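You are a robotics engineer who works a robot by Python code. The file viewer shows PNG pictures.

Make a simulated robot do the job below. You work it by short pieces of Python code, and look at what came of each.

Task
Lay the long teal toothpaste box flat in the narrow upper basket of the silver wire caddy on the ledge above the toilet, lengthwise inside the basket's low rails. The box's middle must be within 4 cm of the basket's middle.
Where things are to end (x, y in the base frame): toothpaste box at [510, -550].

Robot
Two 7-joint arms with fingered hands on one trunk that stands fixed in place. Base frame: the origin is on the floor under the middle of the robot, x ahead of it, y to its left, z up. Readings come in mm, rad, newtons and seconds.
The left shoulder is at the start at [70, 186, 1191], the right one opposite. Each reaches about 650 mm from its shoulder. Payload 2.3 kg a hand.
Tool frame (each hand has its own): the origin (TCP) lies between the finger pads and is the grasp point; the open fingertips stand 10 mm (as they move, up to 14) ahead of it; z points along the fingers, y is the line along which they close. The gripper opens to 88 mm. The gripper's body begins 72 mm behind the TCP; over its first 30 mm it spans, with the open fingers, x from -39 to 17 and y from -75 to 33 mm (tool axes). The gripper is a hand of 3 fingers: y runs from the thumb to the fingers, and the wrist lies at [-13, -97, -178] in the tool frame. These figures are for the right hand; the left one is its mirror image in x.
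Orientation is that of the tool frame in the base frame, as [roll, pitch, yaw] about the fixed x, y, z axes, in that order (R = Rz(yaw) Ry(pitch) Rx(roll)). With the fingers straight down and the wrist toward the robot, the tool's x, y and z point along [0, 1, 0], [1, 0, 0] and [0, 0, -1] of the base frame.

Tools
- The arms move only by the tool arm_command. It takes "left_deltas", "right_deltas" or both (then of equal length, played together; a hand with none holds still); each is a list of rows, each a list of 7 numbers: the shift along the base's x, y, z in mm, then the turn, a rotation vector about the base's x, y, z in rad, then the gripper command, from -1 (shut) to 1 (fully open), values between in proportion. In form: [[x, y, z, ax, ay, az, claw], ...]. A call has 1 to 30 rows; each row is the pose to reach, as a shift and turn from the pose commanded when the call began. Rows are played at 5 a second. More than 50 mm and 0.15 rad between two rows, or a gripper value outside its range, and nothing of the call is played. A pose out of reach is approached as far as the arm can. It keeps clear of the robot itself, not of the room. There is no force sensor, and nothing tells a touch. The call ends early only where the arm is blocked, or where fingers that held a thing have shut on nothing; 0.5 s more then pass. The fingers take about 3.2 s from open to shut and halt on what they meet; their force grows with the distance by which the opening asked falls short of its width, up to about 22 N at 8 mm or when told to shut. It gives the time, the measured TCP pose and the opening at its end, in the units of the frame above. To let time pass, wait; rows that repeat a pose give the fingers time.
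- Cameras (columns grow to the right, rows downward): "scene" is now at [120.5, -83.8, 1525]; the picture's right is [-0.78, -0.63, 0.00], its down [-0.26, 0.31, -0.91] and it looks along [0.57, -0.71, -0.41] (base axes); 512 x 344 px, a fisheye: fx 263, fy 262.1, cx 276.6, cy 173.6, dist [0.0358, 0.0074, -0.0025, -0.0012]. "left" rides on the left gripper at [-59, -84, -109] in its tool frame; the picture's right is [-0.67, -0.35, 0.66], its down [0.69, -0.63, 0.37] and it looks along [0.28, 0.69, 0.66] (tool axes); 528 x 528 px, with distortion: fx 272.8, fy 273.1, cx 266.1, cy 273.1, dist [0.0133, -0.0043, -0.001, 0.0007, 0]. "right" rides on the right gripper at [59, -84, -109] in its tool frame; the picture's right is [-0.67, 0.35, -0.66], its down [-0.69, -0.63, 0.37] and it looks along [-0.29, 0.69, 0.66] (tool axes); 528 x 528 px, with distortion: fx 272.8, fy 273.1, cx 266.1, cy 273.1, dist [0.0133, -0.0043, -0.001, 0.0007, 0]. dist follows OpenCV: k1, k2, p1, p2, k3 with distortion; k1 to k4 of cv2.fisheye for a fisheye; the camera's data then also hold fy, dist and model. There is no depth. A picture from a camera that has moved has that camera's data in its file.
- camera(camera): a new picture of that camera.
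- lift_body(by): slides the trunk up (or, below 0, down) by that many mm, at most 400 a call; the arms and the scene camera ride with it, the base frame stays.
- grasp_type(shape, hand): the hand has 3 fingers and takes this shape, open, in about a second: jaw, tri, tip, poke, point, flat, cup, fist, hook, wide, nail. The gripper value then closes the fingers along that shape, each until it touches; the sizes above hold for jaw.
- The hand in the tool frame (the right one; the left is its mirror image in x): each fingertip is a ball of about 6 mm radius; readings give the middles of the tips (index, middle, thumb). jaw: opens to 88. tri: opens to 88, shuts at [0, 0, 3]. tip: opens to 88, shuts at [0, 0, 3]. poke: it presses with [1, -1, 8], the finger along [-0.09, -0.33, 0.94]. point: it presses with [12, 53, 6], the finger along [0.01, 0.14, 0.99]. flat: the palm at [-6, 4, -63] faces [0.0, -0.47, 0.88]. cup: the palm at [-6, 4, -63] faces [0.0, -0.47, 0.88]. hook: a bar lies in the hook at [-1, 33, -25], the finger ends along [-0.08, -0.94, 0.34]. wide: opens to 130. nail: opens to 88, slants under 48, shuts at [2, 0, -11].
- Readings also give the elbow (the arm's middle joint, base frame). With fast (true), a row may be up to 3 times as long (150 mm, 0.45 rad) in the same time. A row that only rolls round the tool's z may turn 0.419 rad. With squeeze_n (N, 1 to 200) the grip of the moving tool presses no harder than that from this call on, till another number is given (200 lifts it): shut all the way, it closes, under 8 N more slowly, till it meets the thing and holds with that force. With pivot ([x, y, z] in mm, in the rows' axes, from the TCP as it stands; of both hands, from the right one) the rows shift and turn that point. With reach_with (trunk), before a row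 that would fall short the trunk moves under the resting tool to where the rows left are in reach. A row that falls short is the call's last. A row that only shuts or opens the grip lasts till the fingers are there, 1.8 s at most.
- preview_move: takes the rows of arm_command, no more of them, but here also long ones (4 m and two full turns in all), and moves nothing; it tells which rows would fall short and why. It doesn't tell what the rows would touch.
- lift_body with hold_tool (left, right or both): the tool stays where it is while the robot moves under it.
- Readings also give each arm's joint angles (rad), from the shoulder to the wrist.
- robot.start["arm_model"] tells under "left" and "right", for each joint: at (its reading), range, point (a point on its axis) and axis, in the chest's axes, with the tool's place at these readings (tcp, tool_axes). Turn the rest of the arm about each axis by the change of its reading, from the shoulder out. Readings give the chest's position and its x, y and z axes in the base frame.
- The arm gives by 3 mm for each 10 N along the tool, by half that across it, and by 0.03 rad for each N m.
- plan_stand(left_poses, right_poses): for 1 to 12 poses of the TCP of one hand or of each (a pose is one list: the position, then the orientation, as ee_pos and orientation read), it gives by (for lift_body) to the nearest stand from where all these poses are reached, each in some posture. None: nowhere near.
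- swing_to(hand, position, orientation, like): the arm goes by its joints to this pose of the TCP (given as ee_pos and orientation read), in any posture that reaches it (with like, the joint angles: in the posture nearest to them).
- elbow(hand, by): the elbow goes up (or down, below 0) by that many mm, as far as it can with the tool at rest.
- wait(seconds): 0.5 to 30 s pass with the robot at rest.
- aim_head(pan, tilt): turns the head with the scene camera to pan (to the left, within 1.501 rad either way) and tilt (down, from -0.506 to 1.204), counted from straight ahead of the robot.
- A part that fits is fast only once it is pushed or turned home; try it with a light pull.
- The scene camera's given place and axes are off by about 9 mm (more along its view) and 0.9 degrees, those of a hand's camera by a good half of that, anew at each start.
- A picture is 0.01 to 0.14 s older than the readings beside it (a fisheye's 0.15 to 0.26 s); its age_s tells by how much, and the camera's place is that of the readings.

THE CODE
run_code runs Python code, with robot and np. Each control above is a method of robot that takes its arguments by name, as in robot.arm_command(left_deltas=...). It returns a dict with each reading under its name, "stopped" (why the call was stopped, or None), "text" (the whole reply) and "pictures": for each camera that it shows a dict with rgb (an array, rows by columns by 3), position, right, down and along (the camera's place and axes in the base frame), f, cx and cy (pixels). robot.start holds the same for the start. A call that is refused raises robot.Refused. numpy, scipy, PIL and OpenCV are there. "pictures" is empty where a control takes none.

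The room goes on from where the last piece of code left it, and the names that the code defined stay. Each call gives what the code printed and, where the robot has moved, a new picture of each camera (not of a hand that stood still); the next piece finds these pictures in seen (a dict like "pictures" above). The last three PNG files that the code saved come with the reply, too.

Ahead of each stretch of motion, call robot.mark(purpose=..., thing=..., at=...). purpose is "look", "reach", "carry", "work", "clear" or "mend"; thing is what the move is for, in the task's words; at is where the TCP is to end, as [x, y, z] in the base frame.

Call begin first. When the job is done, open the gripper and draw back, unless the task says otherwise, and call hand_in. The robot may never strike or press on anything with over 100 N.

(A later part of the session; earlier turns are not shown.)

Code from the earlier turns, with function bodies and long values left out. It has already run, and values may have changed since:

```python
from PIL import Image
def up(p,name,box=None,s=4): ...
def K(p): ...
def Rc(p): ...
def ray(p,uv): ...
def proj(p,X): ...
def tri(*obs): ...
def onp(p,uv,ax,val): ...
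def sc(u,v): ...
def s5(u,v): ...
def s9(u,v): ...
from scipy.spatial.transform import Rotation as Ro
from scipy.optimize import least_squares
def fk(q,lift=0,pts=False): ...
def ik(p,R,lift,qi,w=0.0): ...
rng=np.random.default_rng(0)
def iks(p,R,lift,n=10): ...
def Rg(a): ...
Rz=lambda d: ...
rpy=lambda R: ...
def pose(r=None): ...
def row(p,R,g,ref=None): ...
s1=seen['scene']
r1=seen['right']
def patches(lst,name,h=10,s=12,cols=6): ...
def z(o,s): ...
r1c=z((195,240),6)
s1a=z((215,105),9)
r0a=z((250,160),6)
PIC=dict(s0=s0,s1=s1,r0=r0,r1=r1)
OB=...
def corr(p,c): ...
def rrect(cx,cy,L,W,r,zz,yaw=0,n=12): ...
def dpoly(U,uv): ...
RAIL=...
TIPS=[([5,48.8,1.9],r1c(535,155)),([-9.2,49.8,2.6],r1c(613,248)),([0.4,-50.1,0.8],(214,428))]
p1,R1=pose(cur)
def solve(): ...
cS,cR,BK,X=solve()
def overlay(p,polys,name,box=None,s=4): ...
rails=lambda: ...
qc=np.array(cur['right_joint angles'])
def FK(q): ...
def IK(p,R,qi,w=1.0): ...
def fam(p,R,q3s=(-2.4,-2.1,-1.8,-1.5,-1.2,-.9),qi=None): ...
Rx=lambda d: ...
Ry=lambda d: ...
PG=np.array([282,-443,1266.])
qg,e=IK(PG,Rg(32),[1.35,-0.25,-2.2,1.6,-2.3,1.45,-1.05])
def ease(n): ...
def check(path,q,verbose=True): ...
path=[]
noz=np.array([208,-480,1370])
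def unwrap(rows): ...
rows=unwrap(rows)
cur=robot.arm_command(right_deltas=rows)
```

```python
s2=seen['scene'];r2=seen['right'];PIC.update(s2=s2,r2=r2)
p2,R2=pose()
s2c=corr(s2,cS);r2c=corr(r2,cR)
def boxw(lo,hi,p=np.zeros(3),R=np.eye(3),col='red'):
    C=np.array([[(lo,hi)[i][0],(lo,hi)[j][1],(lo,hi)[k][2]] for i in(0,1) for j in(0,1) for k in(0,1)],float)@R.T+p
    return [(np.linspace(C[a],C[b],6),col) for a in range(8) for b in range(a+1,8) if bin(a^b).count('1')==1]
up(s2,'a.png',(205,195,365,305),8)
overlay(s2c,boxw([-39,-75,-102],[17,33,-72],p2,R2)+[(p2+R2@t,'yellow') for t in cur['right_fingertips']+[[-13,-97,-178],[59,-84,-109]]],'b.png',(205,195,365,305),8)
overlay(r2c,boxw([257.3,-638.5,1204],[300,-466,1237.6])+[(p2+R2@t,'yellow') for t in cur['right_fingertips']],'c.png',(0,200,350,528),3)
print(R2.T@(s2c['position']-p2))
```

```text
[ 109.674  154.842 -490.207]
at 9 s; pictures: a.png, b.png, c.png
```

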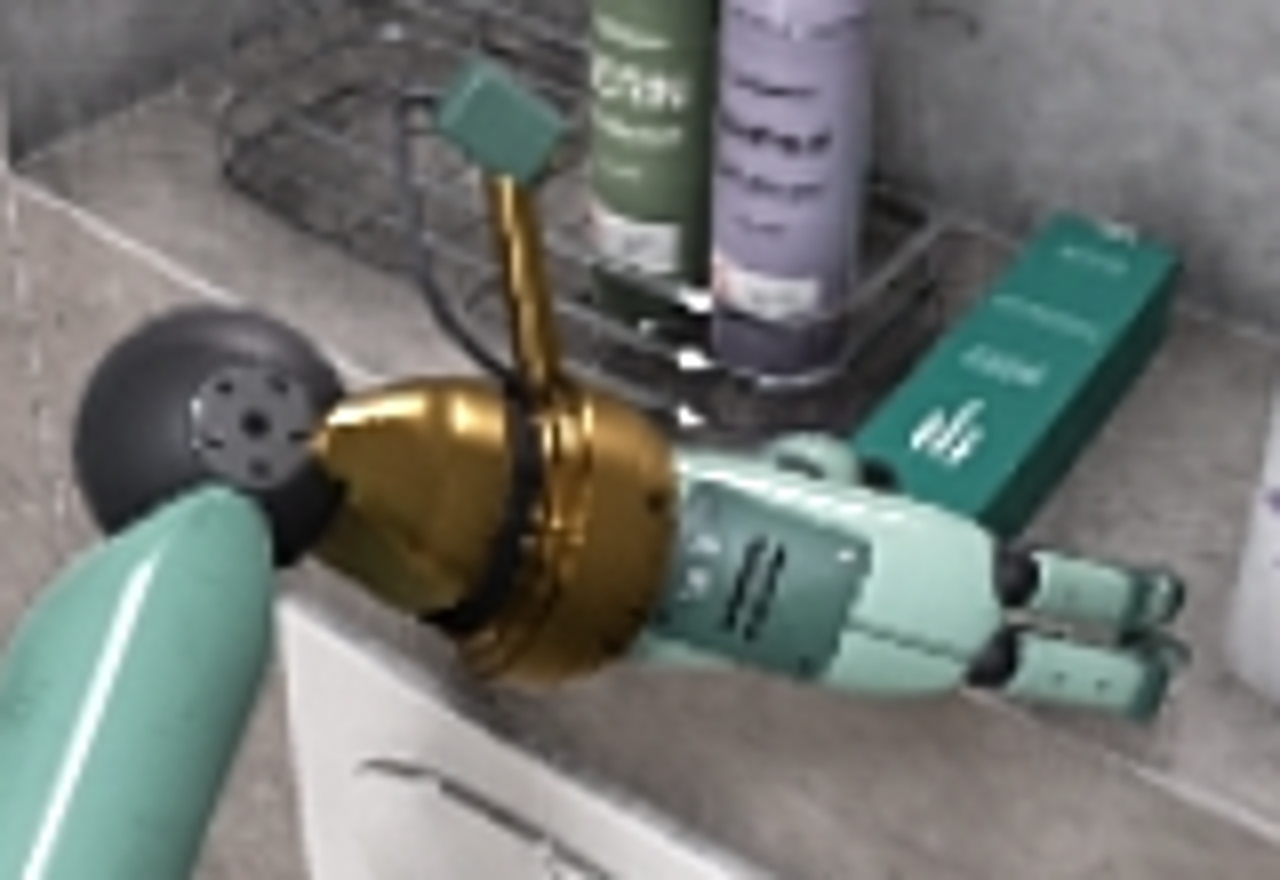

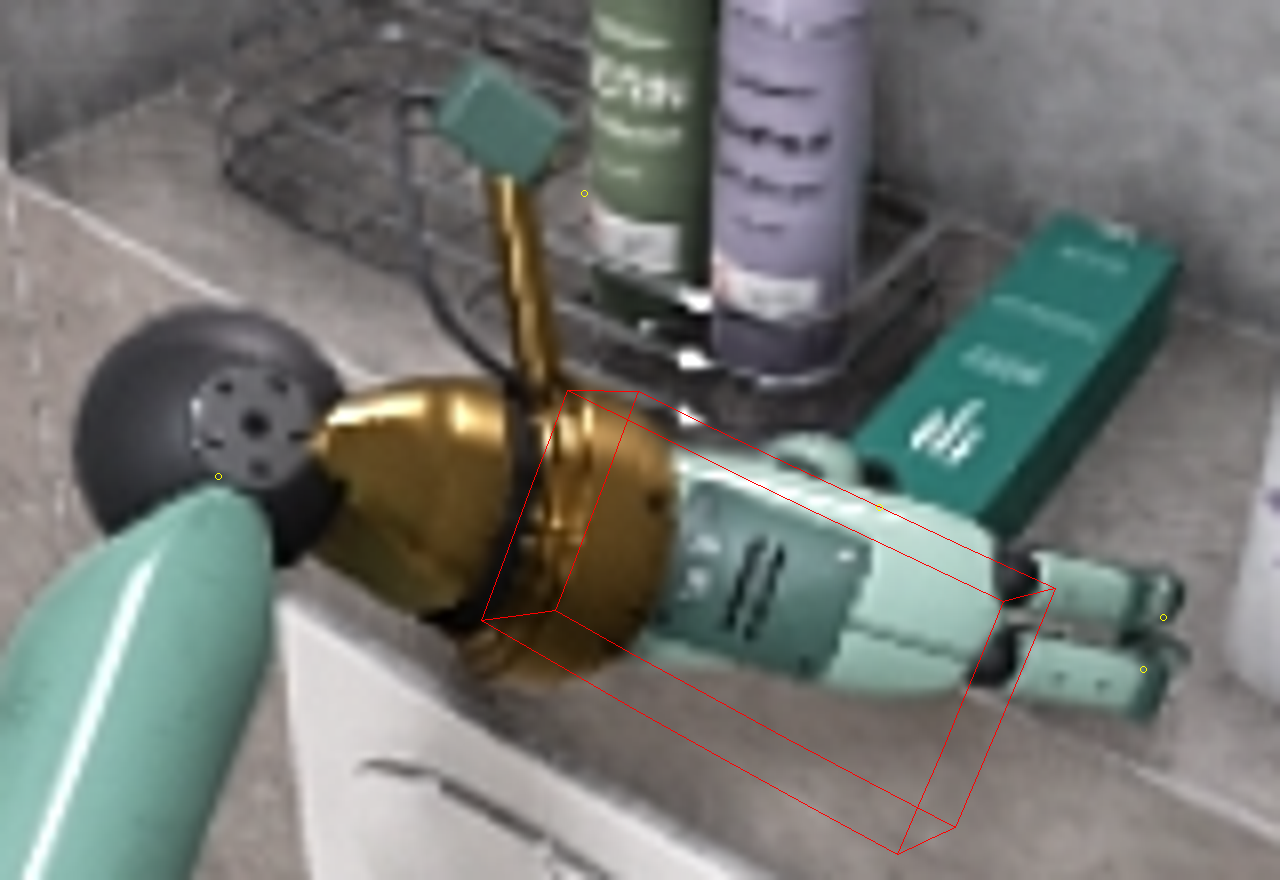

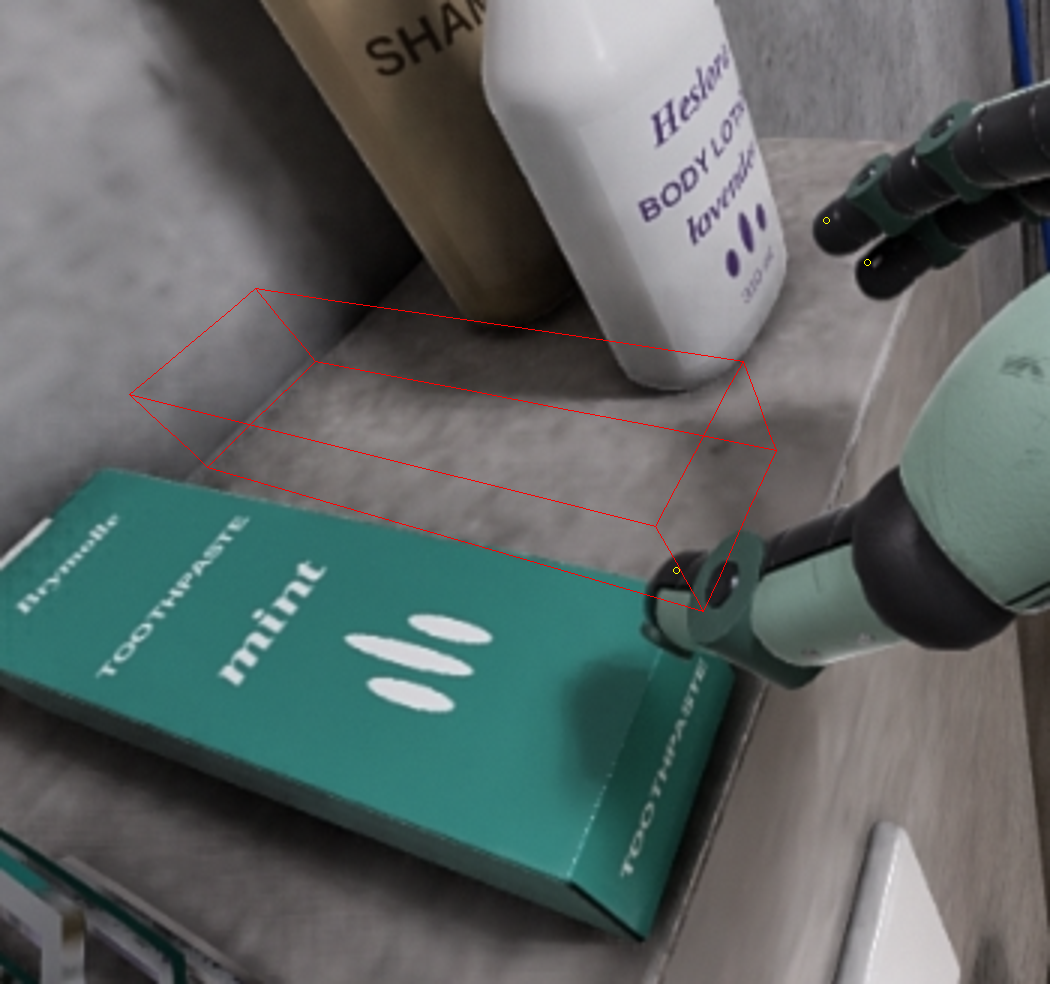

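```python
s2b=robot.camera(camera='scene')['pictures']['scene'];r2b=robot.camera(camera='right')['pictures']['right']
im=Image.new('RGB',(1260,1000))
for i,p in enumerate((s1,s2,s2b)):
    im.paste(Image.fromarray(p['rgb']).crop((270,185,395,285)).resize((625,500),Image.BICUBIC),((i%2)*630,(i//2)*500))
im.save('a.png')
up(r2b,'b.png',(0,320,280,528),4)
r2z=z((0,200),3);s2z=z((205,195),8)
print([onp(r2c,r2z(*q),2,1237.6) for q in [(570,879),(105,467),(640,580)]],onp(r2c,r2z(643,938),2,1204))
print([onp(s2c,s2z(*q),2,1237.6) for q in [(1057,210),(1178,243),(990,515),(852,440)]])
print(tri((r2c,r2z(105,467)),(s2c,s2z(1178,243))))
print(r2['position'],p2+R2@[59,-84,-109], r1['position'],p1+R1@[59,-84,-109])
print(FK(np.array(cur['right_joint angles']))[0],p2)
```

```text
[array([ 352.4, -451.1, 1237.6]), array([ 319.5, -618.6, 1237.6]), array([ 310.5, -463.5, 1237.6])] [ 352.4 -451.7 1204. ]
[array([ 365.5, -632.7, 1237.6]), array([ 323.5, -639. , 1237.6]), array([ 307.6, -485.1, 1237.6]), array([ 355.2, -489.8, 1237.6])]
(array([ 319.4, -627.4, 1238.9]), [5.6, 5.6])
[ 365.5 -377.5 1373.9] [ 363.226 -379.04  1373.373] [  77.3 -396.7 1446.7] [  76.003 -398.429 1446.41 ]
[ 271.284 -437.528 1263.606] [ 279.3 -440.  1265.4]
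at 9 s; pictures: a.png, b.png
```

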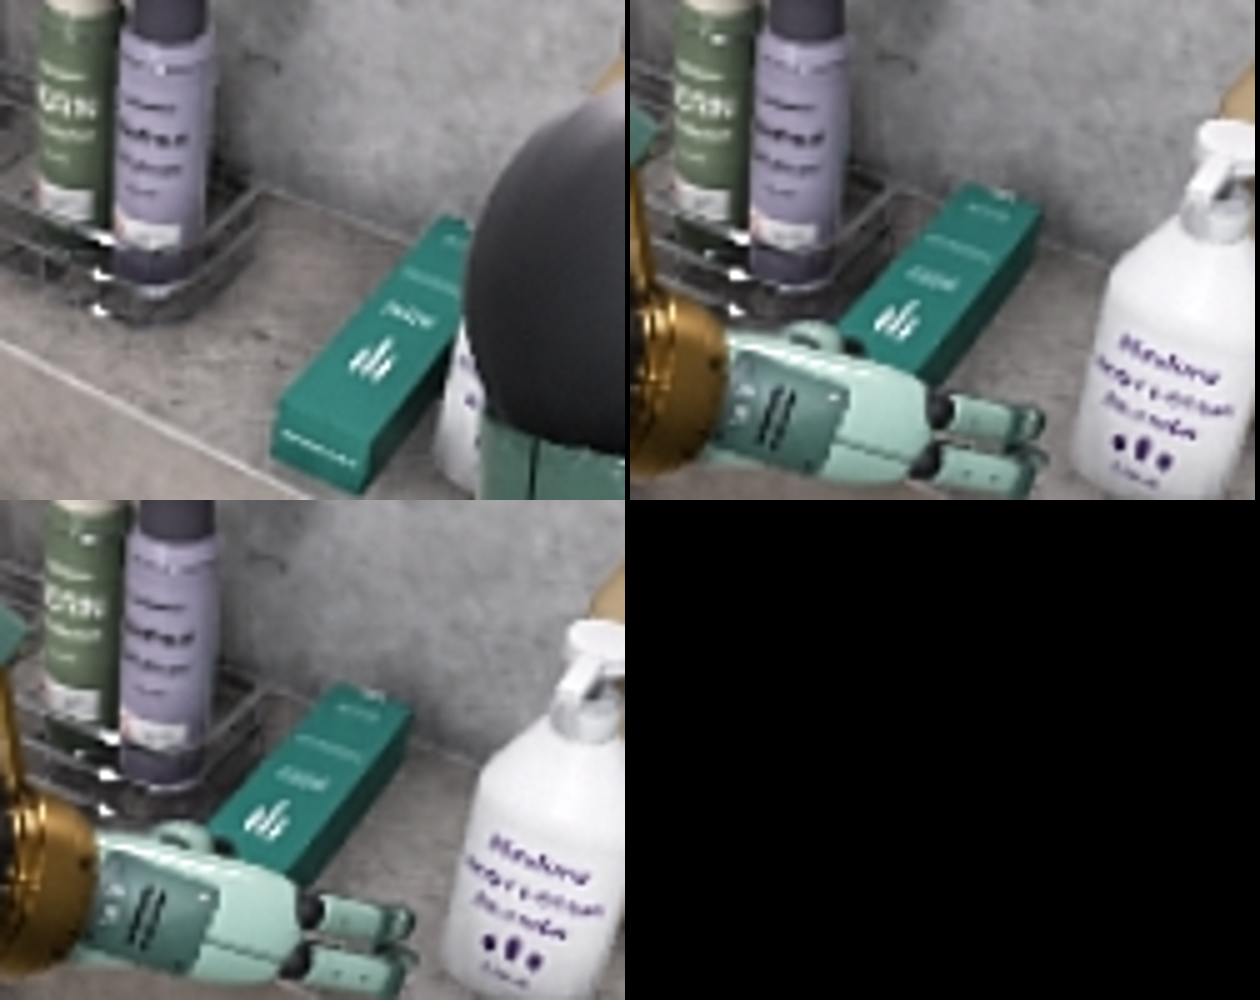

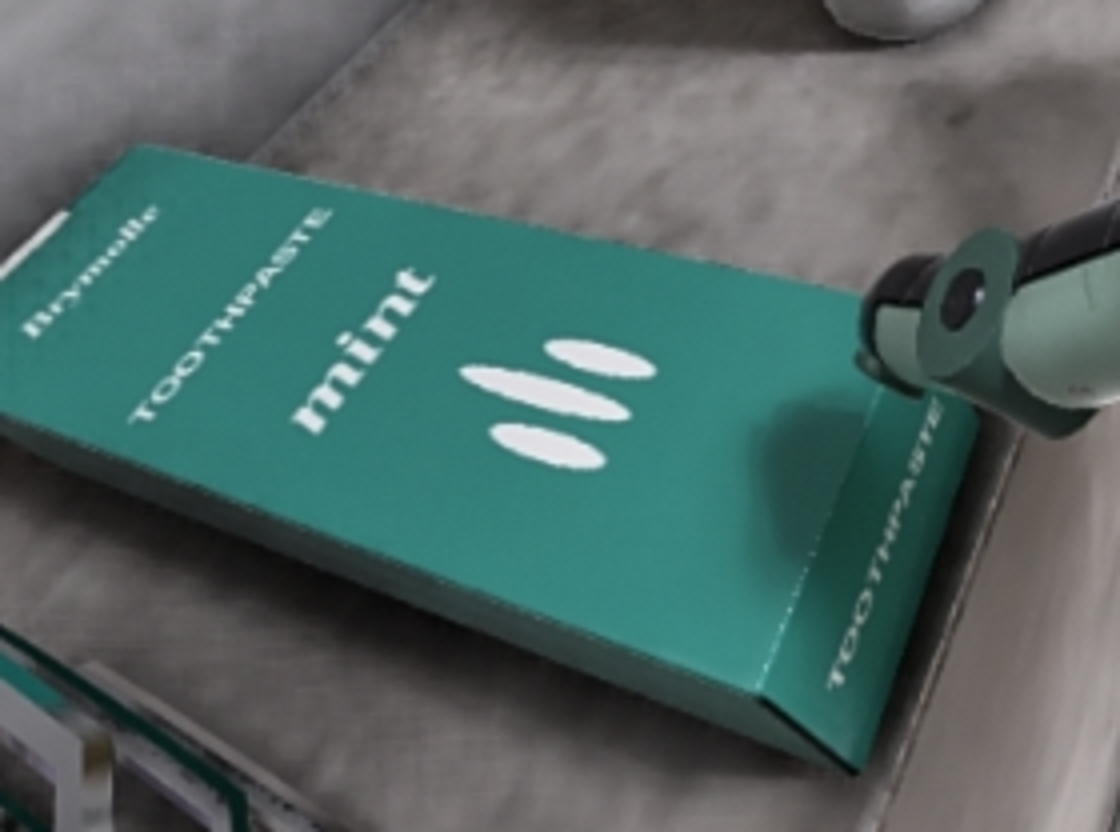

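```python
up(s2,'a.png',(345,165,445,325),7)
up(r2,'b.png',(120,60,330,350),4)
up(s2,'c.png',(215,105,345,185),9)
```

```text
at 9 s; pictures: a.png, b.png, c.png
```

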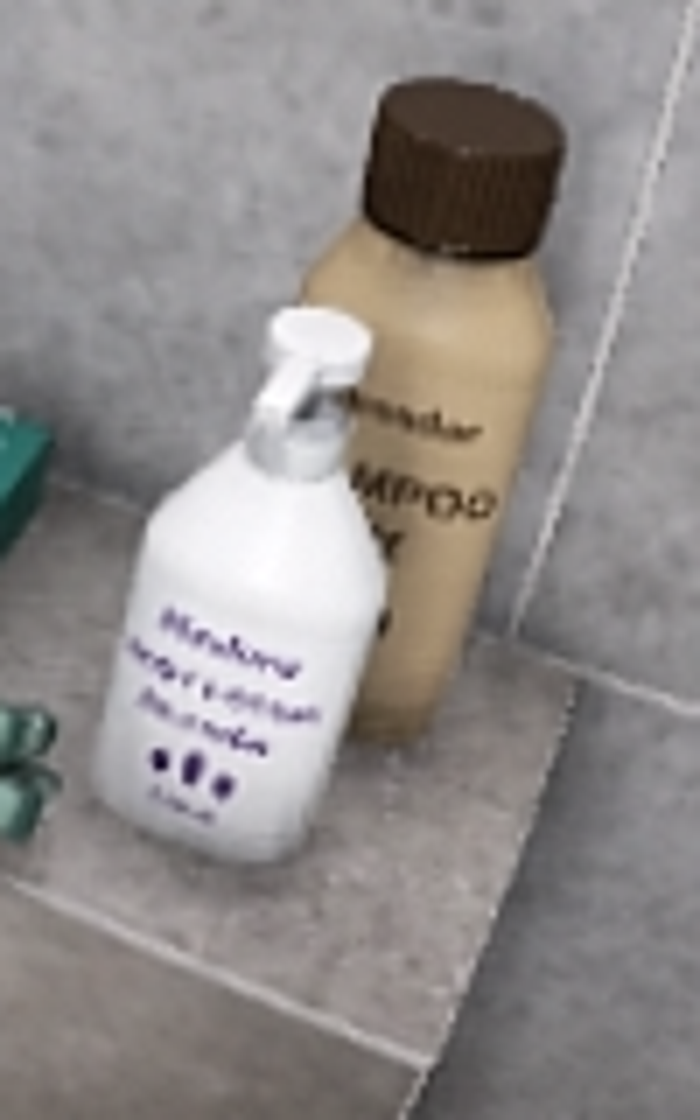

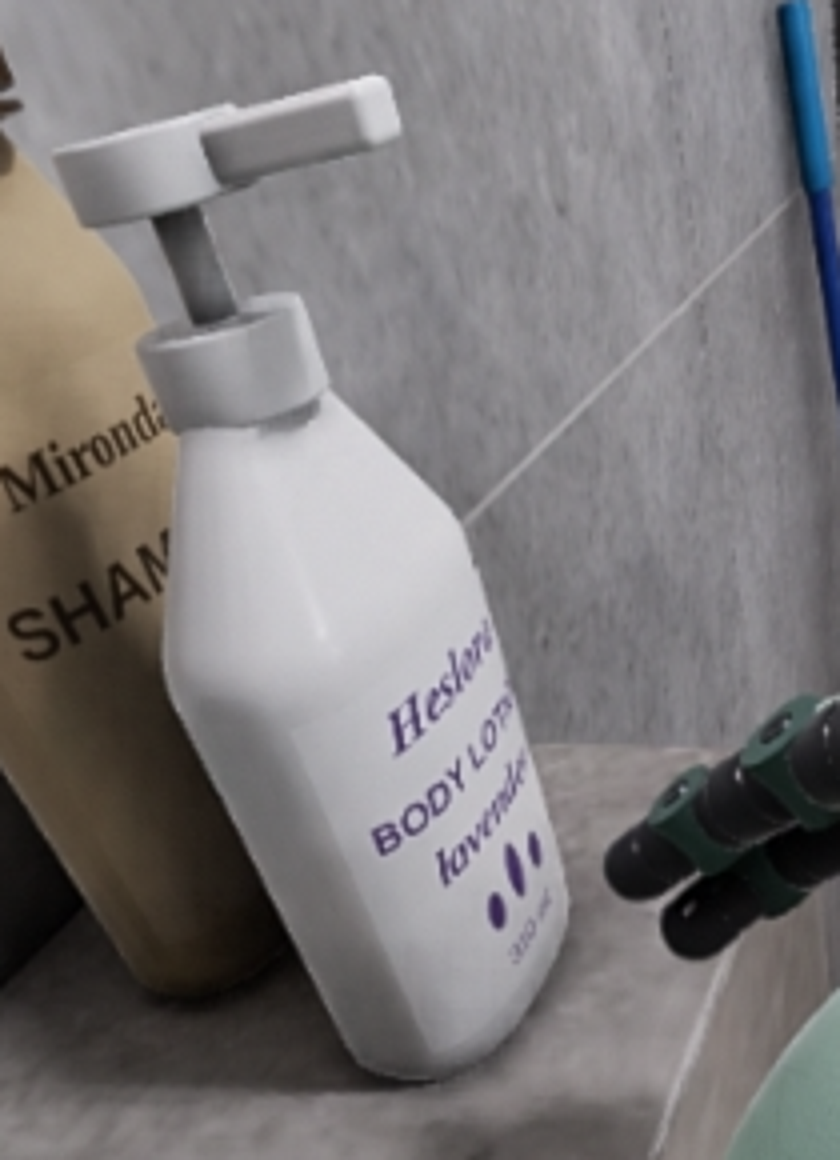

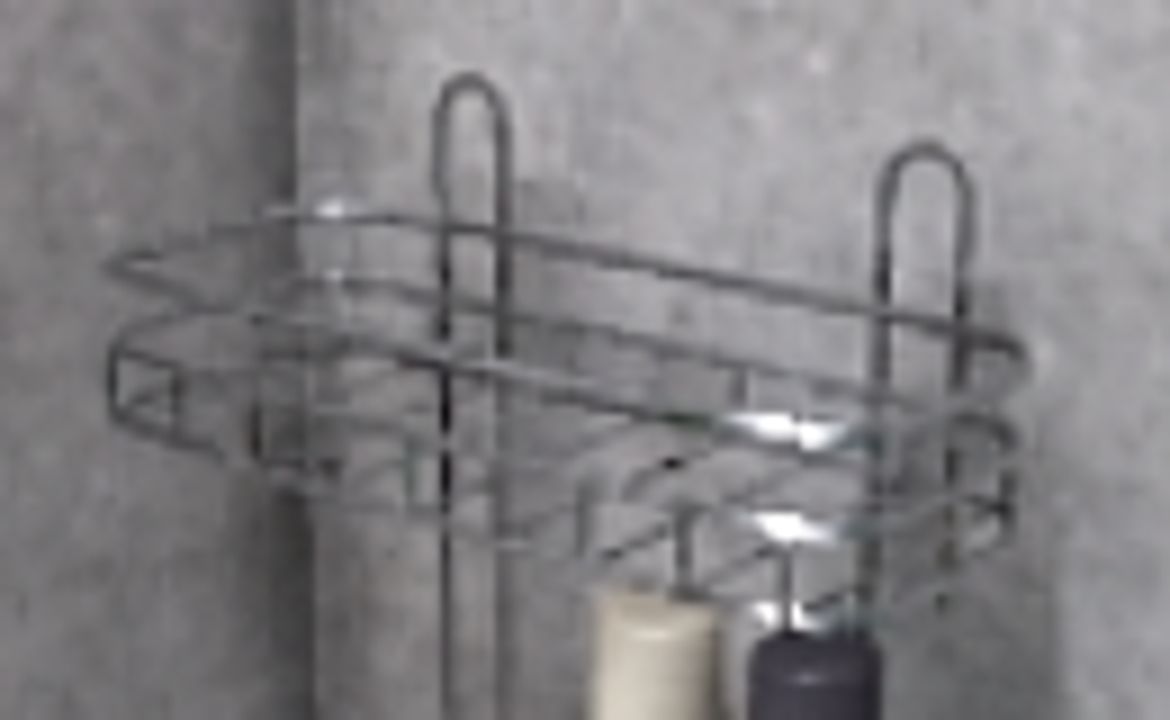

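```python
s2a=z((345,165),7);r2b_=z((120,60),4);r2d=z((0,320),4)
OB['ledgeN']['s2']=s2a(430,1068)
OB['loop1']['s2']=s1a(470,80);OB['loop2']['s2']=s1a(925,147)
OB['dot1']=dict(s2=s2a(160,760),r2=r2b_(496,911),r1=r1c(274,543),r0=r0a(376,872))
OB['dot2']=dict(s2=s2a(194,768),r2=r2b_(515,871),r1=r1c(254,591),r0=r0a(366,926))
OB['dot3']=dict(s2=s2a(223,787),r2=r2b_(535,849),r1=r1c(214,651),r0=(304.5,326.3))
OB['nozzle']=dict(s2=s2a(268,418),r2=r2b_(378,110),s0=s5(955,578))
OB['nFM']=dict(s2=s2z(1178,243),r2=r2d(140,142))
OB['nlogo']=dict(s2=s2z(945,433),r2=r2d(545,392))
RAIL[('s2',2)]=[s1a(*q) for q in [(108,266),(200,302),(330,214),(600,252),(800,299),(1025,355),(810,445),(620,407),(440,360),(200,242)]]
RAIL[('s2',1)]=[s1a(*q) for q in [(115,355),(810,530),(1012,437),(750,372),(400,292),(180,322)]]
RAIL[('s2',0)]=[s1a(*q) for q in [(117,415),(200,448),(500,542),(805,620),(1005,515)]]
# fingertips: (picture, tool pose, tool point, pixel, sigma)
TP=[('r1',(p1,R1),t,uv,3) for t,uv in TIPS[:2]]+[('r2',(p2,R2),[4.6,38.7,3.3],r2b_(637,868),3),('r2',(p2,R2),[-9,39.1,3.3],r2b_(694,928),3),
    ('s2',(p2,R2),[-13,-97,-178],s2z(212,438),1),('s2',(p2,R2),[4.6,38.7,3.3],s2z(1158,595),1.5)]
EDGE=[('r2',r2d(872,828)),('r2',r2d(1015,450)),('r2',r2b_(655,1150)),('r2',r2b_(720,965)),('s2',s2a(10,882)),('r1',r1c(0,440)),('r1',r1c(322,5))]
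def solve():
    names=list(OB);pn=list(PIC)
    X0=np.array([tri(*[(PIC[c],uv) for c,uv in OB[n].items()])[0] for n in names])
    x0=np.r_[cS,cR,BK,np.zeros(6*len(pn)),X0.ravel()];k=21+6*len(pn)
    def cams(x):
        e=x[21:k].reshape(-1,6)
        return {n:corr(PIC[n],(x[:6] if n[0]=='s' else x[6:12])+e[i]) for i,n in enumerate(pn)}
    def f(x):
        P=cams(x);e=x[21:k].reshape(-1,6)
        b=x[12:21];X=dict(zip(names,x[k:].reshape(-1,3)))
        res=[x[:3]/[5,5,8],x[3:6]/.01,x[6:9]/[3,3,4],x[9:12]/.006,(b[:2]-[510,-550])/4,(e/[1,1,1,.002,.002,.002]).ravel()]
        for n in names:
            for c,uv in OB[n].items(): res.append((proj(P[c],X[n])[0]-uv)/.6)
        for (c,l),pts in RAIL.items():
            U=proj(P[c],rrect(*b[:5],b[5+l],b[8]))
            res.append([dpoly(U,np.array(uv))/.8 for uv in pts])
        for c,(p,R),t,uv,sg in TP: res.append((proj(P[c],p+R@t)[0]-uv)/sg)
        for c,uv in EDGE:
            o,d=ray(P[c],uv);n_=np.cross(d,X['ledgeF']-X['ledgeN']);res.append([(X['ledgeN']-o)@n_/np.linalg.norm(n_)])
        zs=np.array([X[n][2] for n in ('ledgeF','ledgeN','bBM','bBP')]);res.append((zs-zs.mean())/1)
        zs=np.array([X[n][2] for n in ('bTP','bTM','bFar','nFM','nlogo')]);res.append((zs-zs.mean())/.5)
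        res+=[(X['bTP']-X['bBP'])[:2]/.5,(X['bTM']-X['bBM'])[:2]/.5,[(X['loop1'][2]-X['loop2'][2])/.5,(X['tile'][2]-X['tile2'][2])]]
        return np.concatenate(res)
    r=least_squares(f,x0,loss='soft_l1',x_scale='jac',max_nfev=25)
    x=r.x;print('cost',r.cost,len(r.fun));print(x[:6],x[6:12]);print(x[21:k].reshape(-1,6));print('basket',x[12:21])
    X=dict(zip(names,x[k:].reshape(-1,3)))
    for n in names: print(n,X[n].round(1))
    return x[:6],x[6:12],x[12:21],X,cams(x)
cS,cR,BK,X,PC=solve()
zt=X['nFM'][2]
print([onp(PC['r2'],r2d(*q),2,zt) for q in [(760,695),(140,142),(855,293),(0,412),(878,390)]],onp(PC['r2'],r2d(857,772),2,X['ledgeN'][2]))
print([onp(PC['s2'],s2z(*q),2,zt) for q in [(1057,210),(1178,243),(990,515),(852,440)]])
```

```text
cost 36.41783855177061 288
[ 1.258 -0.379  0.965  0.014 -0.005  0.002] [-3.248 -0.49   3.34   0.001  0.002 -0.007]
[[-0.137  0.061  0.059 -0.001 -0.    -0.   ]
 [ 0.238 -0.387 -0.147  0.001  0.    -0.   ]
 [-0.039  0.158 -0.625  0.001  0.    -0.   ]
 [-0.105  0.606  0.848 -0.001 -0.    -0.001]
 [-0.048  0.297  0.102  0.    -0.     0.001]
 [-0.101 -1.063  0.043  0.001  0.     0.001]]
basket [ 511.215 -549.998  257.611  104.856   26.398 1404.289 1425.839 1448.314    0.555]
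ledgeF [ 696.2 -452.1 1202.5]
ledgeN [ 109.2 -452.4 1202.2]
bTP [ 297.8 -463.3 1236.7]
bTM [ 255.3 -464.1 1236.5]
bBM [ 255.4 -464.1 1203.3]
bBP [ 297.7 -463.1 1202.7]
bFar [ 298.3 -633.2 1236.7]
tile [1015.3 -349.1 1202.7]
tile2 [1010.8 -448.  1202.5]
plate [ 548.7 -439.6 1085.4]
loop1 [ 581.4 -604.5 1494.2]
loop2 [ 428.  -607.3 1494.3]
dot1 [ 217.7 -491.7 1232.3]
dot2 [ 207.3 -491.3 1234.6]
dot3 [ 196.7 -491.5 1232.1]
nozzle [ 207.2 -473.7 1369.7]
nFM [ 318.2 -628.4 1236.7]
nlogo [ 333.3 -505.2 1236.6]
[array([ 352.3, -454.8, 1236.7]), array([ 318.2, -628.3, 1236.7]), array([ 309.1, -467.6, 1236.7]), array([ 361. , -595.7, 1236.7]), array([ 320.1, -457.6, 1236.7])] [ 352.1 -455.8 1202.2]
[array([ 362.1, -626.1, 1236.7]), array([ 320.5, -632.3, 1236.7]), array([ 305.1, -480.7, 1236.7]), array([ 352.4, -485.4, 1236.7])]
at 9 s; pictures: none, as the robot has not moved
```

```python
def ontool(p,pose_,uv,xv):
    o,d=ray(p,uv);pp,R=pose_;o=R.T@(o-pp);d=R.T@d;t=(xv-o[0])/d[0];return (o+d*t).round(1),round(t/273,2)
for n,uv,xv in [('thumb tip',(226,402),0),('thumb IP',(250,402),1),('thumb MCP',(308,385),3),('thenar',(360,345),4),('thumb base',(415,315),4),('thenar low',(380,383),3),('idx MCP',(378,245),8),('idx PIP',(322,252),7),('idx DIP',(298,266),6),('idx tip',(279,277),5),('back',(450,232),10),('back2',(528,272),5),('palm low',(528,480),0)]:
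    print(n,ontool(PC['r2'],(p2,R2),uv,xv))
def onz(p,pose_,uv,zv):
    o,d=ray(p,uv);pp,R=pose_;o=R.T@(o-pp);d=R.T@d;t=(zv-o[2])/d[2];return (o+d*t).round(1)
for n,uv,zv in [('ulnar',(640,655),-100),('ulnar',(750,675),-90),('ulnar',(880,695),-80),('ulnar',(970,690),-65),('mid prox',(1050,705),-45),('mid PIP',(1140,720),-30),('mid MCP c',(990,658),-60),('PIP out',(1175,680),-30)]:
    print(n,onz(PC['s2'],(p2,R2),s2z(*uv),zv))
```

```text
thumb tip (array([ -0. , -42.8,   3. ]), np.float64(0.48))
thumb IP (array([  1. , -44.4, -15.8]), np.float64(0.42))
thumb MCP (array([  3. , -41.5, -45.7]), np.float64(0.35))
thenar (array([  4. , -30.8, -63.5]), np.float64(0.33))
thumb base (array([  4. , -24.3, -79.8]), np.float64(0.32))
thenar low (array([  3. , -43.4, -70.1]), np.float64(0.29))
idx MCP (array([  8. ,  14.1, -68.4]), np.float64(0.43))
idx PIP (array([  7. ,  35.2, -34.1]), np.float64(0.55))
idx DIP (array([  6. ,  35.5, -15.7]), np.float64(0.59))
idx tip (array([ 5. , 36. ,  1.4]), np.float64(0.63))
back (array([ 10. ,  -1. , -93.4]), np.float64(0.36))
back2 (array([   5. ,  -21. , -104.8]), np.float64(0.31))
palm low (array([  0. , -60.4, -93.8]), np.float64(0.24))
ulnar [ -31.2  -35.3 -100. ]
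ulnar [-26.9 -14.6 -90. ]
ulnar [-20.8  10.3 -80. ]
ulnar [-15.6  23.3 -65. ]
mid prox [-16.6  35.3 -45. ]
mid PIP [-15.1  51.8 -30. ]
mid MCP c [ -8.7  23.2 -60. ]
PIP out [ -3.5  55.7 -30. ]
at 9 s; pictures: none, as the robot has not moved
```

```python
def chain(L,n=4):
    L=np.array(L,float);return np.concatenate([np.linspace(a,b,n,endpoint=False) for a,b in zip(L[:-1],L[1:])]+[L[-1:]])
WR=np.array([-13,-97,-178.]);HA=np.array([0,.606,.795])
def handS(w=43):
    e=(w-43)/2
    parts={'thumb':chain([(0,-28.5-e,2,7.5),(1,-37-.8*e,-16,10),(3,-38-.4*e,-46,11),(4,-31,-64,16),(4,-25,-80,14)]),
    'mid':chain([(-9,28.5+e,3,7),(-9,33+.8*e,-15,8),(-9,35+.5*e,-33,8.5),(-9,18,-64,10)]),
    'idx':chain([(4.6,28.5+e,3,7),(6,32+.8*e,-15,8),(7,33+.5*e,-34,8.5),(8,16,-66,10)]),
    'palm':chain([(-8,10,-68,13),(-13,-15,-87,15),(-15,-38,-104,17)]),
    'flange':np.array([[*(WR+HA*s+26*(np.cos(t)*np.array([1,0,0])+np.sin(t)*np.array([0,-.795,.606]))),5] for s in (83,74,65,55) for t in np.linspace(0,2*np.pi,24,endpoint=False)]),
    'wrist':np.array([[*WR,28],[*(WR+HA*35),26]]),'cam':np.array([[61,-90,-115,20.]])}
    return parts
from scipy.spatial import cKDTree
def dense(P,st=1.5): return np.concatenate([np.linspace(a,b,max(1,int(np.linalg.norm(b-a)/st)),endpoint=False) for a,b in zip(P[:-1],P[1:])])
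RP=np.concatenate([dense(rrect(*BK[:5],zz,BK[8])) for zz in (BK[6],BK[7])]+[dense(np.array([[x+dx,-605,1400],[x+dx,-605,1492]],float)) for x in (429,582) for dx in(-12,12)])
TREE=cKDTree(RP)
def clear(p,R,w=43,parts=None):
    return {k:float((TREE.query(v[:,:3]@R.T+p)[0]-v[:,3]-2.5).min()) for k,v in (parts or handS(w)).items()}
SH=np.array([70.5,-186.2,1280.7])+np.array([1.5,0,0.5])
BL,BW,BH=172,43.5,34;ZF=1406.5
BC=np.array([[i*BL/2,j*BW/2,k*BH/2] for i in(-1,1) for j in(-1,1) for k in(-1,1)])
def mk(d,h,a,hr,hy,bx,by,byaw,tilt,broll):
    Rb=Rz(byaw)@Ry(tilt)@Rx(broll)
    bz=ZF-(BC@Rb.T)[:,2].min()
    Rh=Rz(hy)@Rx(hr)@Rz(90)@Rg(a)
    pb=np.array([bx,by,bz])
    return pb+Rb@[-d,0,h],Rb@Rh,pb,Rb
from scipy.optimize import minimize
HS=handS(52)
def opt(bounds,lim=434):
    best=None
    for it in range(6):
        lo,hi=np.array(bounds,float).T;hi=np.maximum(hi,lo+1e-6)
        def c(u):
            v=lo+u[:-1]*(hi-lo);p,R,pb,Rb=mk(*v)
            tips=(np.array([[4.6,22,3],[0,-22,2],[-9,22,3]])@R.T+p-pb)@Rb
            return np.r_[np.array(list(clear(p,R,parts=HS).values()))-u[-1]*10,lim-np.linalg.norm(p+R@WR-SH),BH/2-5-tips[:,2]]
        r=minimize(lambda u:-u[-1],np.r_[rng.uniform(size=len(lo)),0],bounds=[(0,1)]*len(lo)+[(-5,5)],constraints=dict(type='ineq',fun=c),method='SLSQP',options=dict(eps=1e-3,maxiter=60))
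        if c(r.x).min()>-.3 and (best is None or r.x[-1]>best[0]): best=(r.x[-1],lo+r.x[:-1]*(hi-lo))
    if best is None: print('none');return
    v=best[1];p,R,pb,Rb=mk(*v)
    print(dict(zip('d h a hr hy bx by byaw tilt broll'.split(),v.round(1).tolist())),p.round(),round(np.linalg.norm(p+R@WR-SH)),{k:round(x,1) for k,x in clear(p,R,52).items()})
    return v
for hr,hy,byaw,tilt,broll in [(0,0,0,0,0),(0,0,7,0,0),(10,0,7,0,0),(0,10,7,0,0),(10,10,7,0,0),(20,10,7,0,0),(0,0,7,5,0),(0,0,7,0,10),(10,0,7,4,0),(10,10,7,4,5),(0,0,7,10,0)]:
    opt([(0,68),(-5,14),(15,70),(-hr,hr),(-hy,hy),(486,536),(-570,-525),(-byaw,byaw),(-tilt,tilt),(-broll,broll)])
```

```text
{'d': 42.0, 'h': 8.5, 'a': 30.8, 'hr': 0.0, 'hy': 0.0, 'bx': 520.9, 'by': -554.0, 'byaw': 0.0, 'tilt': 0.0, 'broll': 0.0} [ 479. -554. 1432.] 433 {'thumb': 2.8, 'mid': 2.8, 'idx': 2.8, 'palm': 3.5, 'flange': 13.7, 'wrist': 44.7, 'cam': 78.6}
{'d': 68.0, 'h': 11.0, 'a': 46.6, 'hr': 0.0, 'hy': 0.0, 'bx': 515.1, 'by': -525.0, 'byaw': -7.0, 'tilt': 0.0, 'broll': 0.0} [ 448. -517. 1435.] 434 {'thumb': 5.8, 'mid': 15.3, 'idx': 31.7, 'palm': 16.6, 'flange': 67.9, 'wrist': 96.0, 'cam': 112.2}
{'d': 68.0, 'h': -5.0, 'a': 54.7, 'hr': -10.0, 'hy': 0.0, 'bx': 526.5, 'by': -525.0, 'byaw': -7.0, 'tilt': 0.0, 'broll': 0.0} [ 459. -517. 1419.] 434 {'thumb': 8.9, 'mid': 17.2, 'idx': 24.0, 'palm': 8.9, 'flange': 59.4, 'wrist': 87.9, 'cam': 101.8}
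{'d': 68.0, 'h': 11.3, 'a': 49.7, 'hr': 0.0, 'hy': 8.6, 'bx': 498.1, 'by': -525.0, 'byaw': -7.0, 'tilt': 0.0, 'broll': 0.0} [ 431. -517. 1435.] 434 {'thumb': 6.5, 'mid': 8.4, 'idx': 24.6, 'palm': 17.7, 'flange': 74.1, 'wrist': 102.4, 'cam': 111.7}
{'d': 67.6, 'h': 10.1, 'a': 29.6, 'hr': 7.5, 'hy': -10.0, 'bx': 536.0, 'by': -565.5, 'byaw': -7.0, 'tilt': 0.0, 'broll': 0.0} [ 469. -557. 1434.] 434 {'thumb': 4.3, 'mid': 6.0, 'idx': 4.3, 'palm': 4.3, 'flange': 26.2, 'wrist': 55.9, 'cam': 88.6}
{'d': 68.0, 'h': -5.0, 'a': 63.5, 'hr': -20.0, 'hy': 3.4, 'bx': 497.2, 'by': -525.0, 'byaw': -7.0, 'tilt': 0.0, 'broll': 0.0} [ 430. -517. 1419.] 413 {'thumb': 11.9, 'mid': 11.9, 'idx': 22.1, 'palm': 11.9, 'flange': 75.1, 'wrist': 100.4, 'cam': 103.8}
{'d': 68.0, 'h': 8.3, 'a': 43.1, 'hr': 0.0, 'hy': 0.0, 'bx': 502.7, 'by': -525.0, 'byaw': -7.0, 'tilt': 2.3, 'broll': 0.0} [ 436. -517. 1438.] 426 {'thumb': 7.7, 'mid': 7.7, 'idx': 24.1, 'palm': 17.1, 'flange': 75.2, 'wrist': 103.0, 'cam': 114.7}
{'d': 68.0, 'h': -5.0, 'a': 52.0, 'hr': 0.0, 'hy': 0.0, 'bx': 506.6, 'by': -525.0, 'byaw': -7.0, 'tilt': 0.0, 'broll': -5.9} [ 439. -517. 1421.] 424 {'thumb': 6.6, 'mid': 6.6, 'idx': 23.3, 'palm': 7.2, 'flange': 68.0, 'wrist': 93.1, 'cam': 102.3}
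{'d': 68.0, 'h': -5.0, 'a': 61.0, 'hr': -10.0, 'hy': 0.0, 'bx': 500.0, 'by': -525.0, 'byaw': -7.0, 'tilt': -0.0, 'broll': 0.0} [ 433. -517. 1419.] 434 {'thumb': 9.1, 'mid': 9.1, 'idx': 25.4, 'palm': 11.9, 'flange': 71.9, 'wrist': 97.6, 'cam': 101.4}
{'d': 68.0, 'h': 11.1, 'a': 43.9, 'hr': 5.8, 'hy': 6.9, 'bx': 508.4, 'by': -525.0, 'byaw': -7.0, 'tilt': -4.0, 'broll': -5.0} [ 440. -516. 1438.] 417 {'thumb': 8.9, 'mid': 8.9, 'idx': 25.2, 'palm': 11.8, 'flange': 68.8, 'wrist': 96.1, 'cam': 110.5}
{'d': 68.0, 'h': 9.4, 'a': 28.9, 'hr': 0.0, 'hy': 0.0, 'bx': 488.5, 'by': -558.3, 'byaw': -7.0, 'tilt': 10.0, 'broll': 0.0} [ 424. -550. 1459.] 434 {'thumb': 10.4, 'mid': 10.4, 'idx': 10.4, 'palm': 35.1, 'flange': 71.5, 'wrist': 104.3, 'cam': 116.7}
at 9 s; pictures: none, as the robot has not moved
```

```python
def boxclear(pb,Rb):
    L=np.abs((RP-pb)@Rb)-[BL/2,BW/2,BH/2]
    return float((np.linalg.norm(np.maximum(L,0),axis=1)+np.minimum(L.max(1),0)).min()-2.5)
HS=handS(49)
for hr,hy,byaw,tilt,broll in [(0,0,0,0,0),(0,0,6,0,0),(8,0,6,0,0),(0,8,6,0,0),(8,8,6,0,0),(0,0,6,2,0),(0,0,6,4,0),(0,0,6,2,5)]:
    v=opt([(40,58),(0,14),(15,70),(-hr,hr),(-hy,hy),(486,533),(-568,-542),(-byaw,byaw),(0,tilt),(-broll,broll)],435)
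    if v is not None: print('   box',boxclear(*mk(*v)[2:]))
```

```text
{'d': 49.2, 'h': 7.5, 'a': 31.5, 'hr': 0.0, 'hy': 0.0, 'bx': 528.0, 'by': -554.1, 'byaw': 0.0, 'tilt': 0.0, 'broll': 0.0} [ 479. -554. 1431.] 434 {'thumb': 2.8, 'mid': 2.9, 'idx': 2.7, 'palm': 3.7, 'flange': 13.6, 'wrist': 44.8, 'cam': 78.4}
   box 23.035790402889162
{'d': 40.2, 'h': 7.0, 'a': 32.2, 'hr': 0.0, 'hy': 0.0, 'bx': 517.4, 'by': -553.7, 'byaw': 0.4, 'tilt': 0.0, 'broll': 0.0} [ 477. -554. 1431.] 435 {'thumb': 2.8, 'mid': 2.8, 'idx': 2.7, 'palm': 3.7, 'flange': 14.6, 'wrist': 45.8, 'cam': 78.5}
   box 24.244076397304582
{'d': 50.2, 'h': 11.5, 'a': 36.5, 'hr': 3.7, 'hy': 0.0, 'bx': 497.2, 'by': -559.8, 'byaw': -6.0, 'tilt': 0.0, 'broll': 0.0} [ 447. -555. 1435.] 435 {'thumb': 2.9, 'mid': 3.8, 'idx': 2.9, 'palm': 5.0, 'flange': 39.9, 'wrist': 71.7, 'cam': 91.8}
   box 8.844733602878344
{'d': 56.8, 'h': 10.3, 'a': 38.8, 'hr': 0.0, 'hy': -7.3, 'bx': 506.8, 'by': -558.1, 'byaw': -1.8, 'tilt': 0.0, 'broll': 0.0} [ 450. -556. 1434.] 435 {'thumb': 2.7, 'mid': 4.4, 'idx': 2.5, 'palm': 8.0, 'flange': 37.0, 'wrist': 68.8, 'cam': 89.7}
   box 16.54870320650066
{'d': 54.8, 'h': 10.1, 'a': 29.6, 'hr': 7.6, 'hy': -8.0, 'bx': 526.3, 'by': -562.1, 'byaw': -6.0, 'tilt': 0.0, 'broll': 0.0} [ 472. -556. 1434.] 435 {'thumb': 4.0, 'mid': 5.4, 'idx': 4.0, 'palm': 4.9, 'flange': 23.8, 'wrist': 53.9, 'cam': 88.0}
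   box 6.215480861359293
{'d': 54.9, 'h': 10.2, 'a': 37.5, 'hr': 0.0, 'hy': 0.0, 'bx': 495.3, 'by': -561.0, 'byaw': -6.0, 'tilt': 2.0, 'broll': 0.0} [ 441. -555. 1439.] 435 {'thumb': 3.0, 'mid': 3.2, 'idx': 3.4, 'palm': 11.9, 'flange': 45.8, 'wrist': 78.1, 'cam': 94.5}
   box 7.644965986031675
{'d': 58.0, 'h': 10.0, 'a': 35.6, 'hr': 0.0, 'hy': 0.0, 'bx': 492.5, 'by': -560.8, 'byaw': -6.0, 'tilt': 4.0, 'broll': 0.0} [ 436. -555. 1443.] 435 {'thumb': 3.6, 'mid': 3.6, 'idx': 4.8, 'palm': 17.3, 'flange': 52.5, 'wrist': 85.0, 'cam': 99.7}
   box 7.922651919878831
{'d': 58.0, 'h': 9.8, 'a': 32.9, 'hr': 0.0, 'hy': 0.0, 'bx': 503.4, 'by': -559.2, 'byaw': -6.0, 'tilt': 2.0, 'broll': 5.0} [ 446. -554. 1440.] 435 {'thumb': 3.4, 'mid': 4.0, 'idx': 3.3, 'palm': 7.7, 'flange': 43.7, 'wrist': 75.7, 'cam': 96.7}
   box 9.221425080829473
at 9 s; pictures: none, as the robot has not moved
```

```python
low=[(rrect(*BK[:5],zz,BK[8]),'red') for zz in (1205,1227,1250)]
overlay(PC['s1'],low,'a.png',(220,180,345,265),9)
overlay(PC['r0'],low,'b.png',(310,120,420,250),7)
from scipy.spatial.transform import Slerp
from scipy.interpolate import CubicSpline,PchipInterpolator
RGR=Rz(3.3)@Rg(32);G=np.array([332.4,-492.1,1226.])
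MID=G-RGR[:,2]*24
def bez(pts,t):
    pts=np.array(pts,float)
    while len(pts)>1: pts=pts[:-1]*(1-t)+pts[1:]*t
    return pts[0]
def slerp(Ra,Rb,t): return Ro.from_rotvec(Ro.from_matrix(Rb@Ra.T).as_rotvec()*t).as_matrix()@Ra
path=[(bez([p2,[325,-441,1264],MID-RGR[:,2]*30,MID],t),slerp(R2,RGR,t),.5) for t in ease(8)]
OFF=np.zeros(3)
qn=np.array(cur['right_joint angles'])
check(path+[(G,RGR,.5)],qn)
rows=[row(*a) for a in path]
```

```text
[ 291. -440. 1265.] [ 1.35 -0.35 -2.19  1.61 -2.34  1.47 -1.01] 0.0 step 12 0.006 ymin -459.0 zmin 1240.0
[ 303. -441. 1263.] [ 1.36 -0.33 -2.18  1.54 -2.33  1.5  -0.98] 0.0 step 12 0.007 ymin -460.0 zmin 1238.0
[ 314. -443. 1261.] [ 1.37 -0.31 -2.17  1.47 -2.33  1.52 -0.95] 0.0 step 11 0.008 ymin -463.0 zmin 1236.0
[ 322. -447. 1257.] [ 1.37 -0.29 -2.17  1.42 -2.31  1.53 -0.92] 0.0 step 9 0.009 ymin -467.0 zmin 1232.0
[ 327. -452. 1253.] [ 1.37 -0.27 -2.16  1.39 -2.3   1.53 -0.91] 0.0 step 8 0.009 ymin -472.0 zmin 1228.0
[ 329. -458. 1248.] [ 1.36 -0.25 -2.15  1.38 -2.28  1.51 -0.9 ] 0.0 step 9 0.008 ymin -479.0 zmin 1223.0
[ 331. -465. 1243.] [ 1.35 -0.23 -2.13  1.37 -2.27  1.5  -0.89] 0.0 step 9 0.007 ymin -487.0 zmin 1218.0
[ 331. -472. 1239.] [ 1.35 -0.22 -2.12  1.36 -2.26  1.48 -0.89] 0.0 step 8 0.006 ymin -494.0 zmin 1214.0
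[ 332. -492. 1226.] [ 1.33 -0.15 -2.09  1.29 -2.22  1.45 -0.85] 0.0 step 24 0.0 ymin -514.0 zmin 1201.0
every row is in reach
right fingertips at the last pose, as now bent (base frame): [[296.0, -500.0, 1229.0], [295.0, -493.0, 1217.0], [375.0, -492.0, 1225.0]]
at 9 s; pictures: scene, a.png, b.png
```

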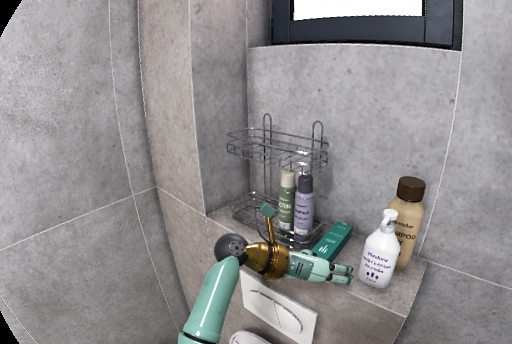

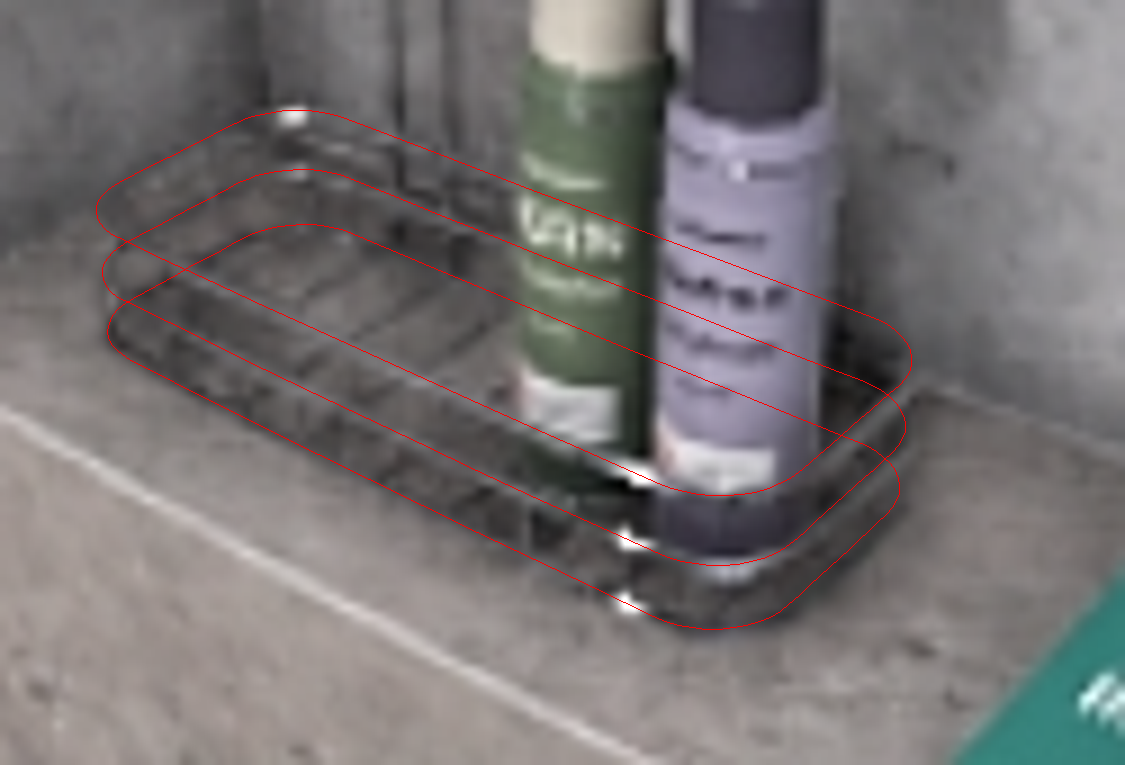

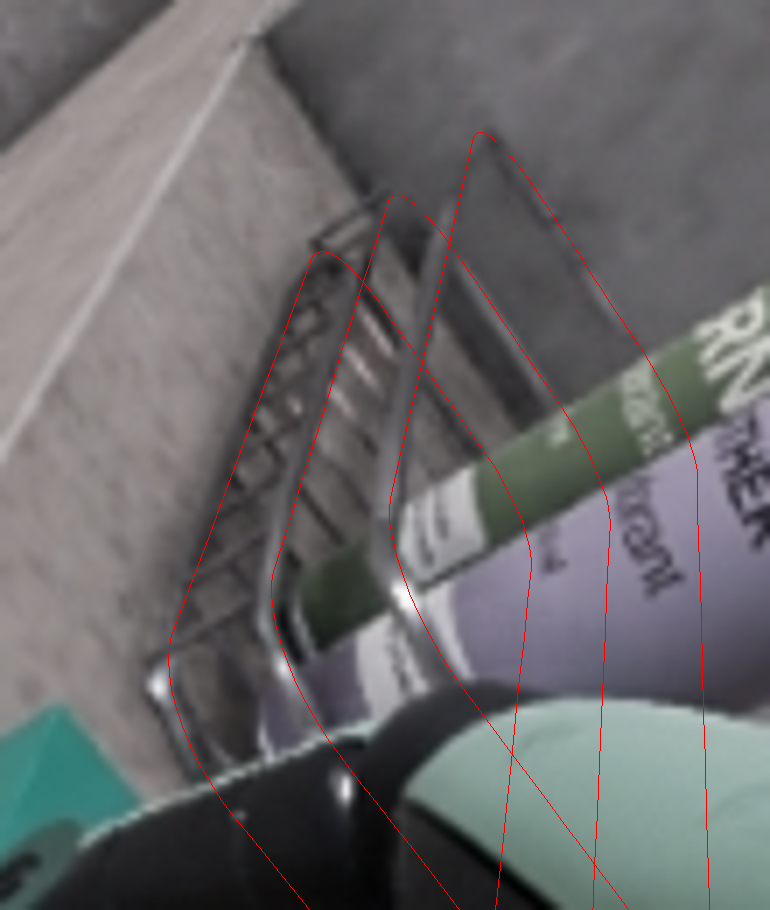

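```python
ref=(p2+[1.5,-1,0],R2)
rows=[row(*a,ref=ref) for a in path]
robot.mark(purpose="reach",thing="toothpaste box",at=[332,-492,1226])
cur=robot.arm_command(right_deltas=rows)
def show(r):
    for k in ('stopped','time','right_ee_pos','right_orientation','right_gripper_width','right_fingertips','right_joint angles','right_elbow','chest position'): print(k,r.get(k))
    print([l for l in r['text'].split('\n') if not any(l.startswith(k) for k in('left_','right_','time','chest','head','trunk'))])
show(cur)
```

```text
stopped None
time 10.8
right_ee_pos [331.3, -472.1, 1237.2]
right_orientation [3.137, -1.006, -1.515]
right_gripper_width 64.4
right_fingertips [[4.6, 38.7, 3.3], [-9.0, 39.1, 3.3], [0.4, -39.1, 2.0]]
right_joint angles [1.347, -0.232, -2.112, 1.396, -2.262, 1.459, -0.902]
right_elbow [293.6, -151.9, 1242.9]
chest position [6.5, -0.9, 1282.6]
["right joints allow a turn about the tool's z of: [3.665, -0.524]"]
at 11 s; pictures: scene, right
```

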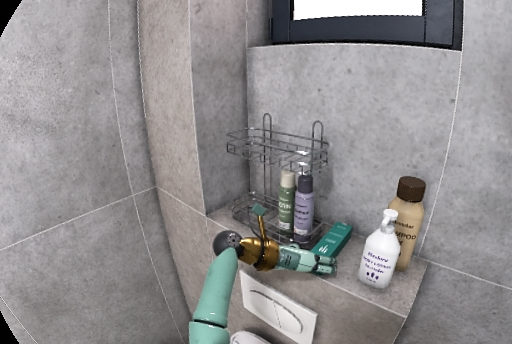

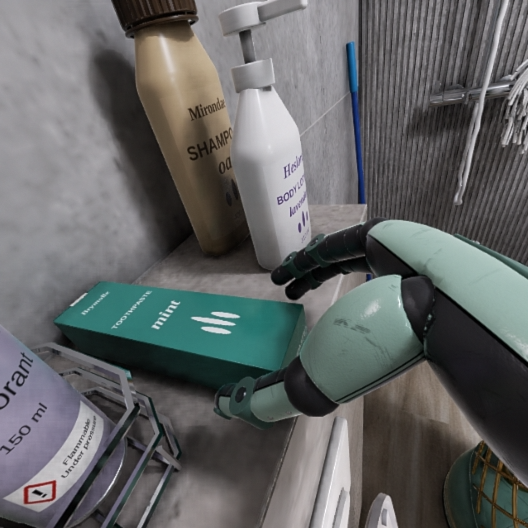

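```python
r3=seen['right'];s3=seen['scene'];p3,R3=pose();r3c=corr(r3,cR)
Rb0=Rz(-90+3.3);pb0=np.array([335.3,-542,1219.6])
hb=np.array([BL,BW,BH])/2
overlay(r3c,boxw(-hb,hb,pb0,Rb0)+[(p3+R3@t,'yellow') for t in cur['right_fingertips']]+[(P[P[:,0]<415],'blue') for P,_ in low],'a.png',(0,200,400,528),3)
print(r3['position']-R3@[59,-84,-109])
```

```text
[ 332.587 -470.085 1238.528]
at 11 s; pictures: a.png
```

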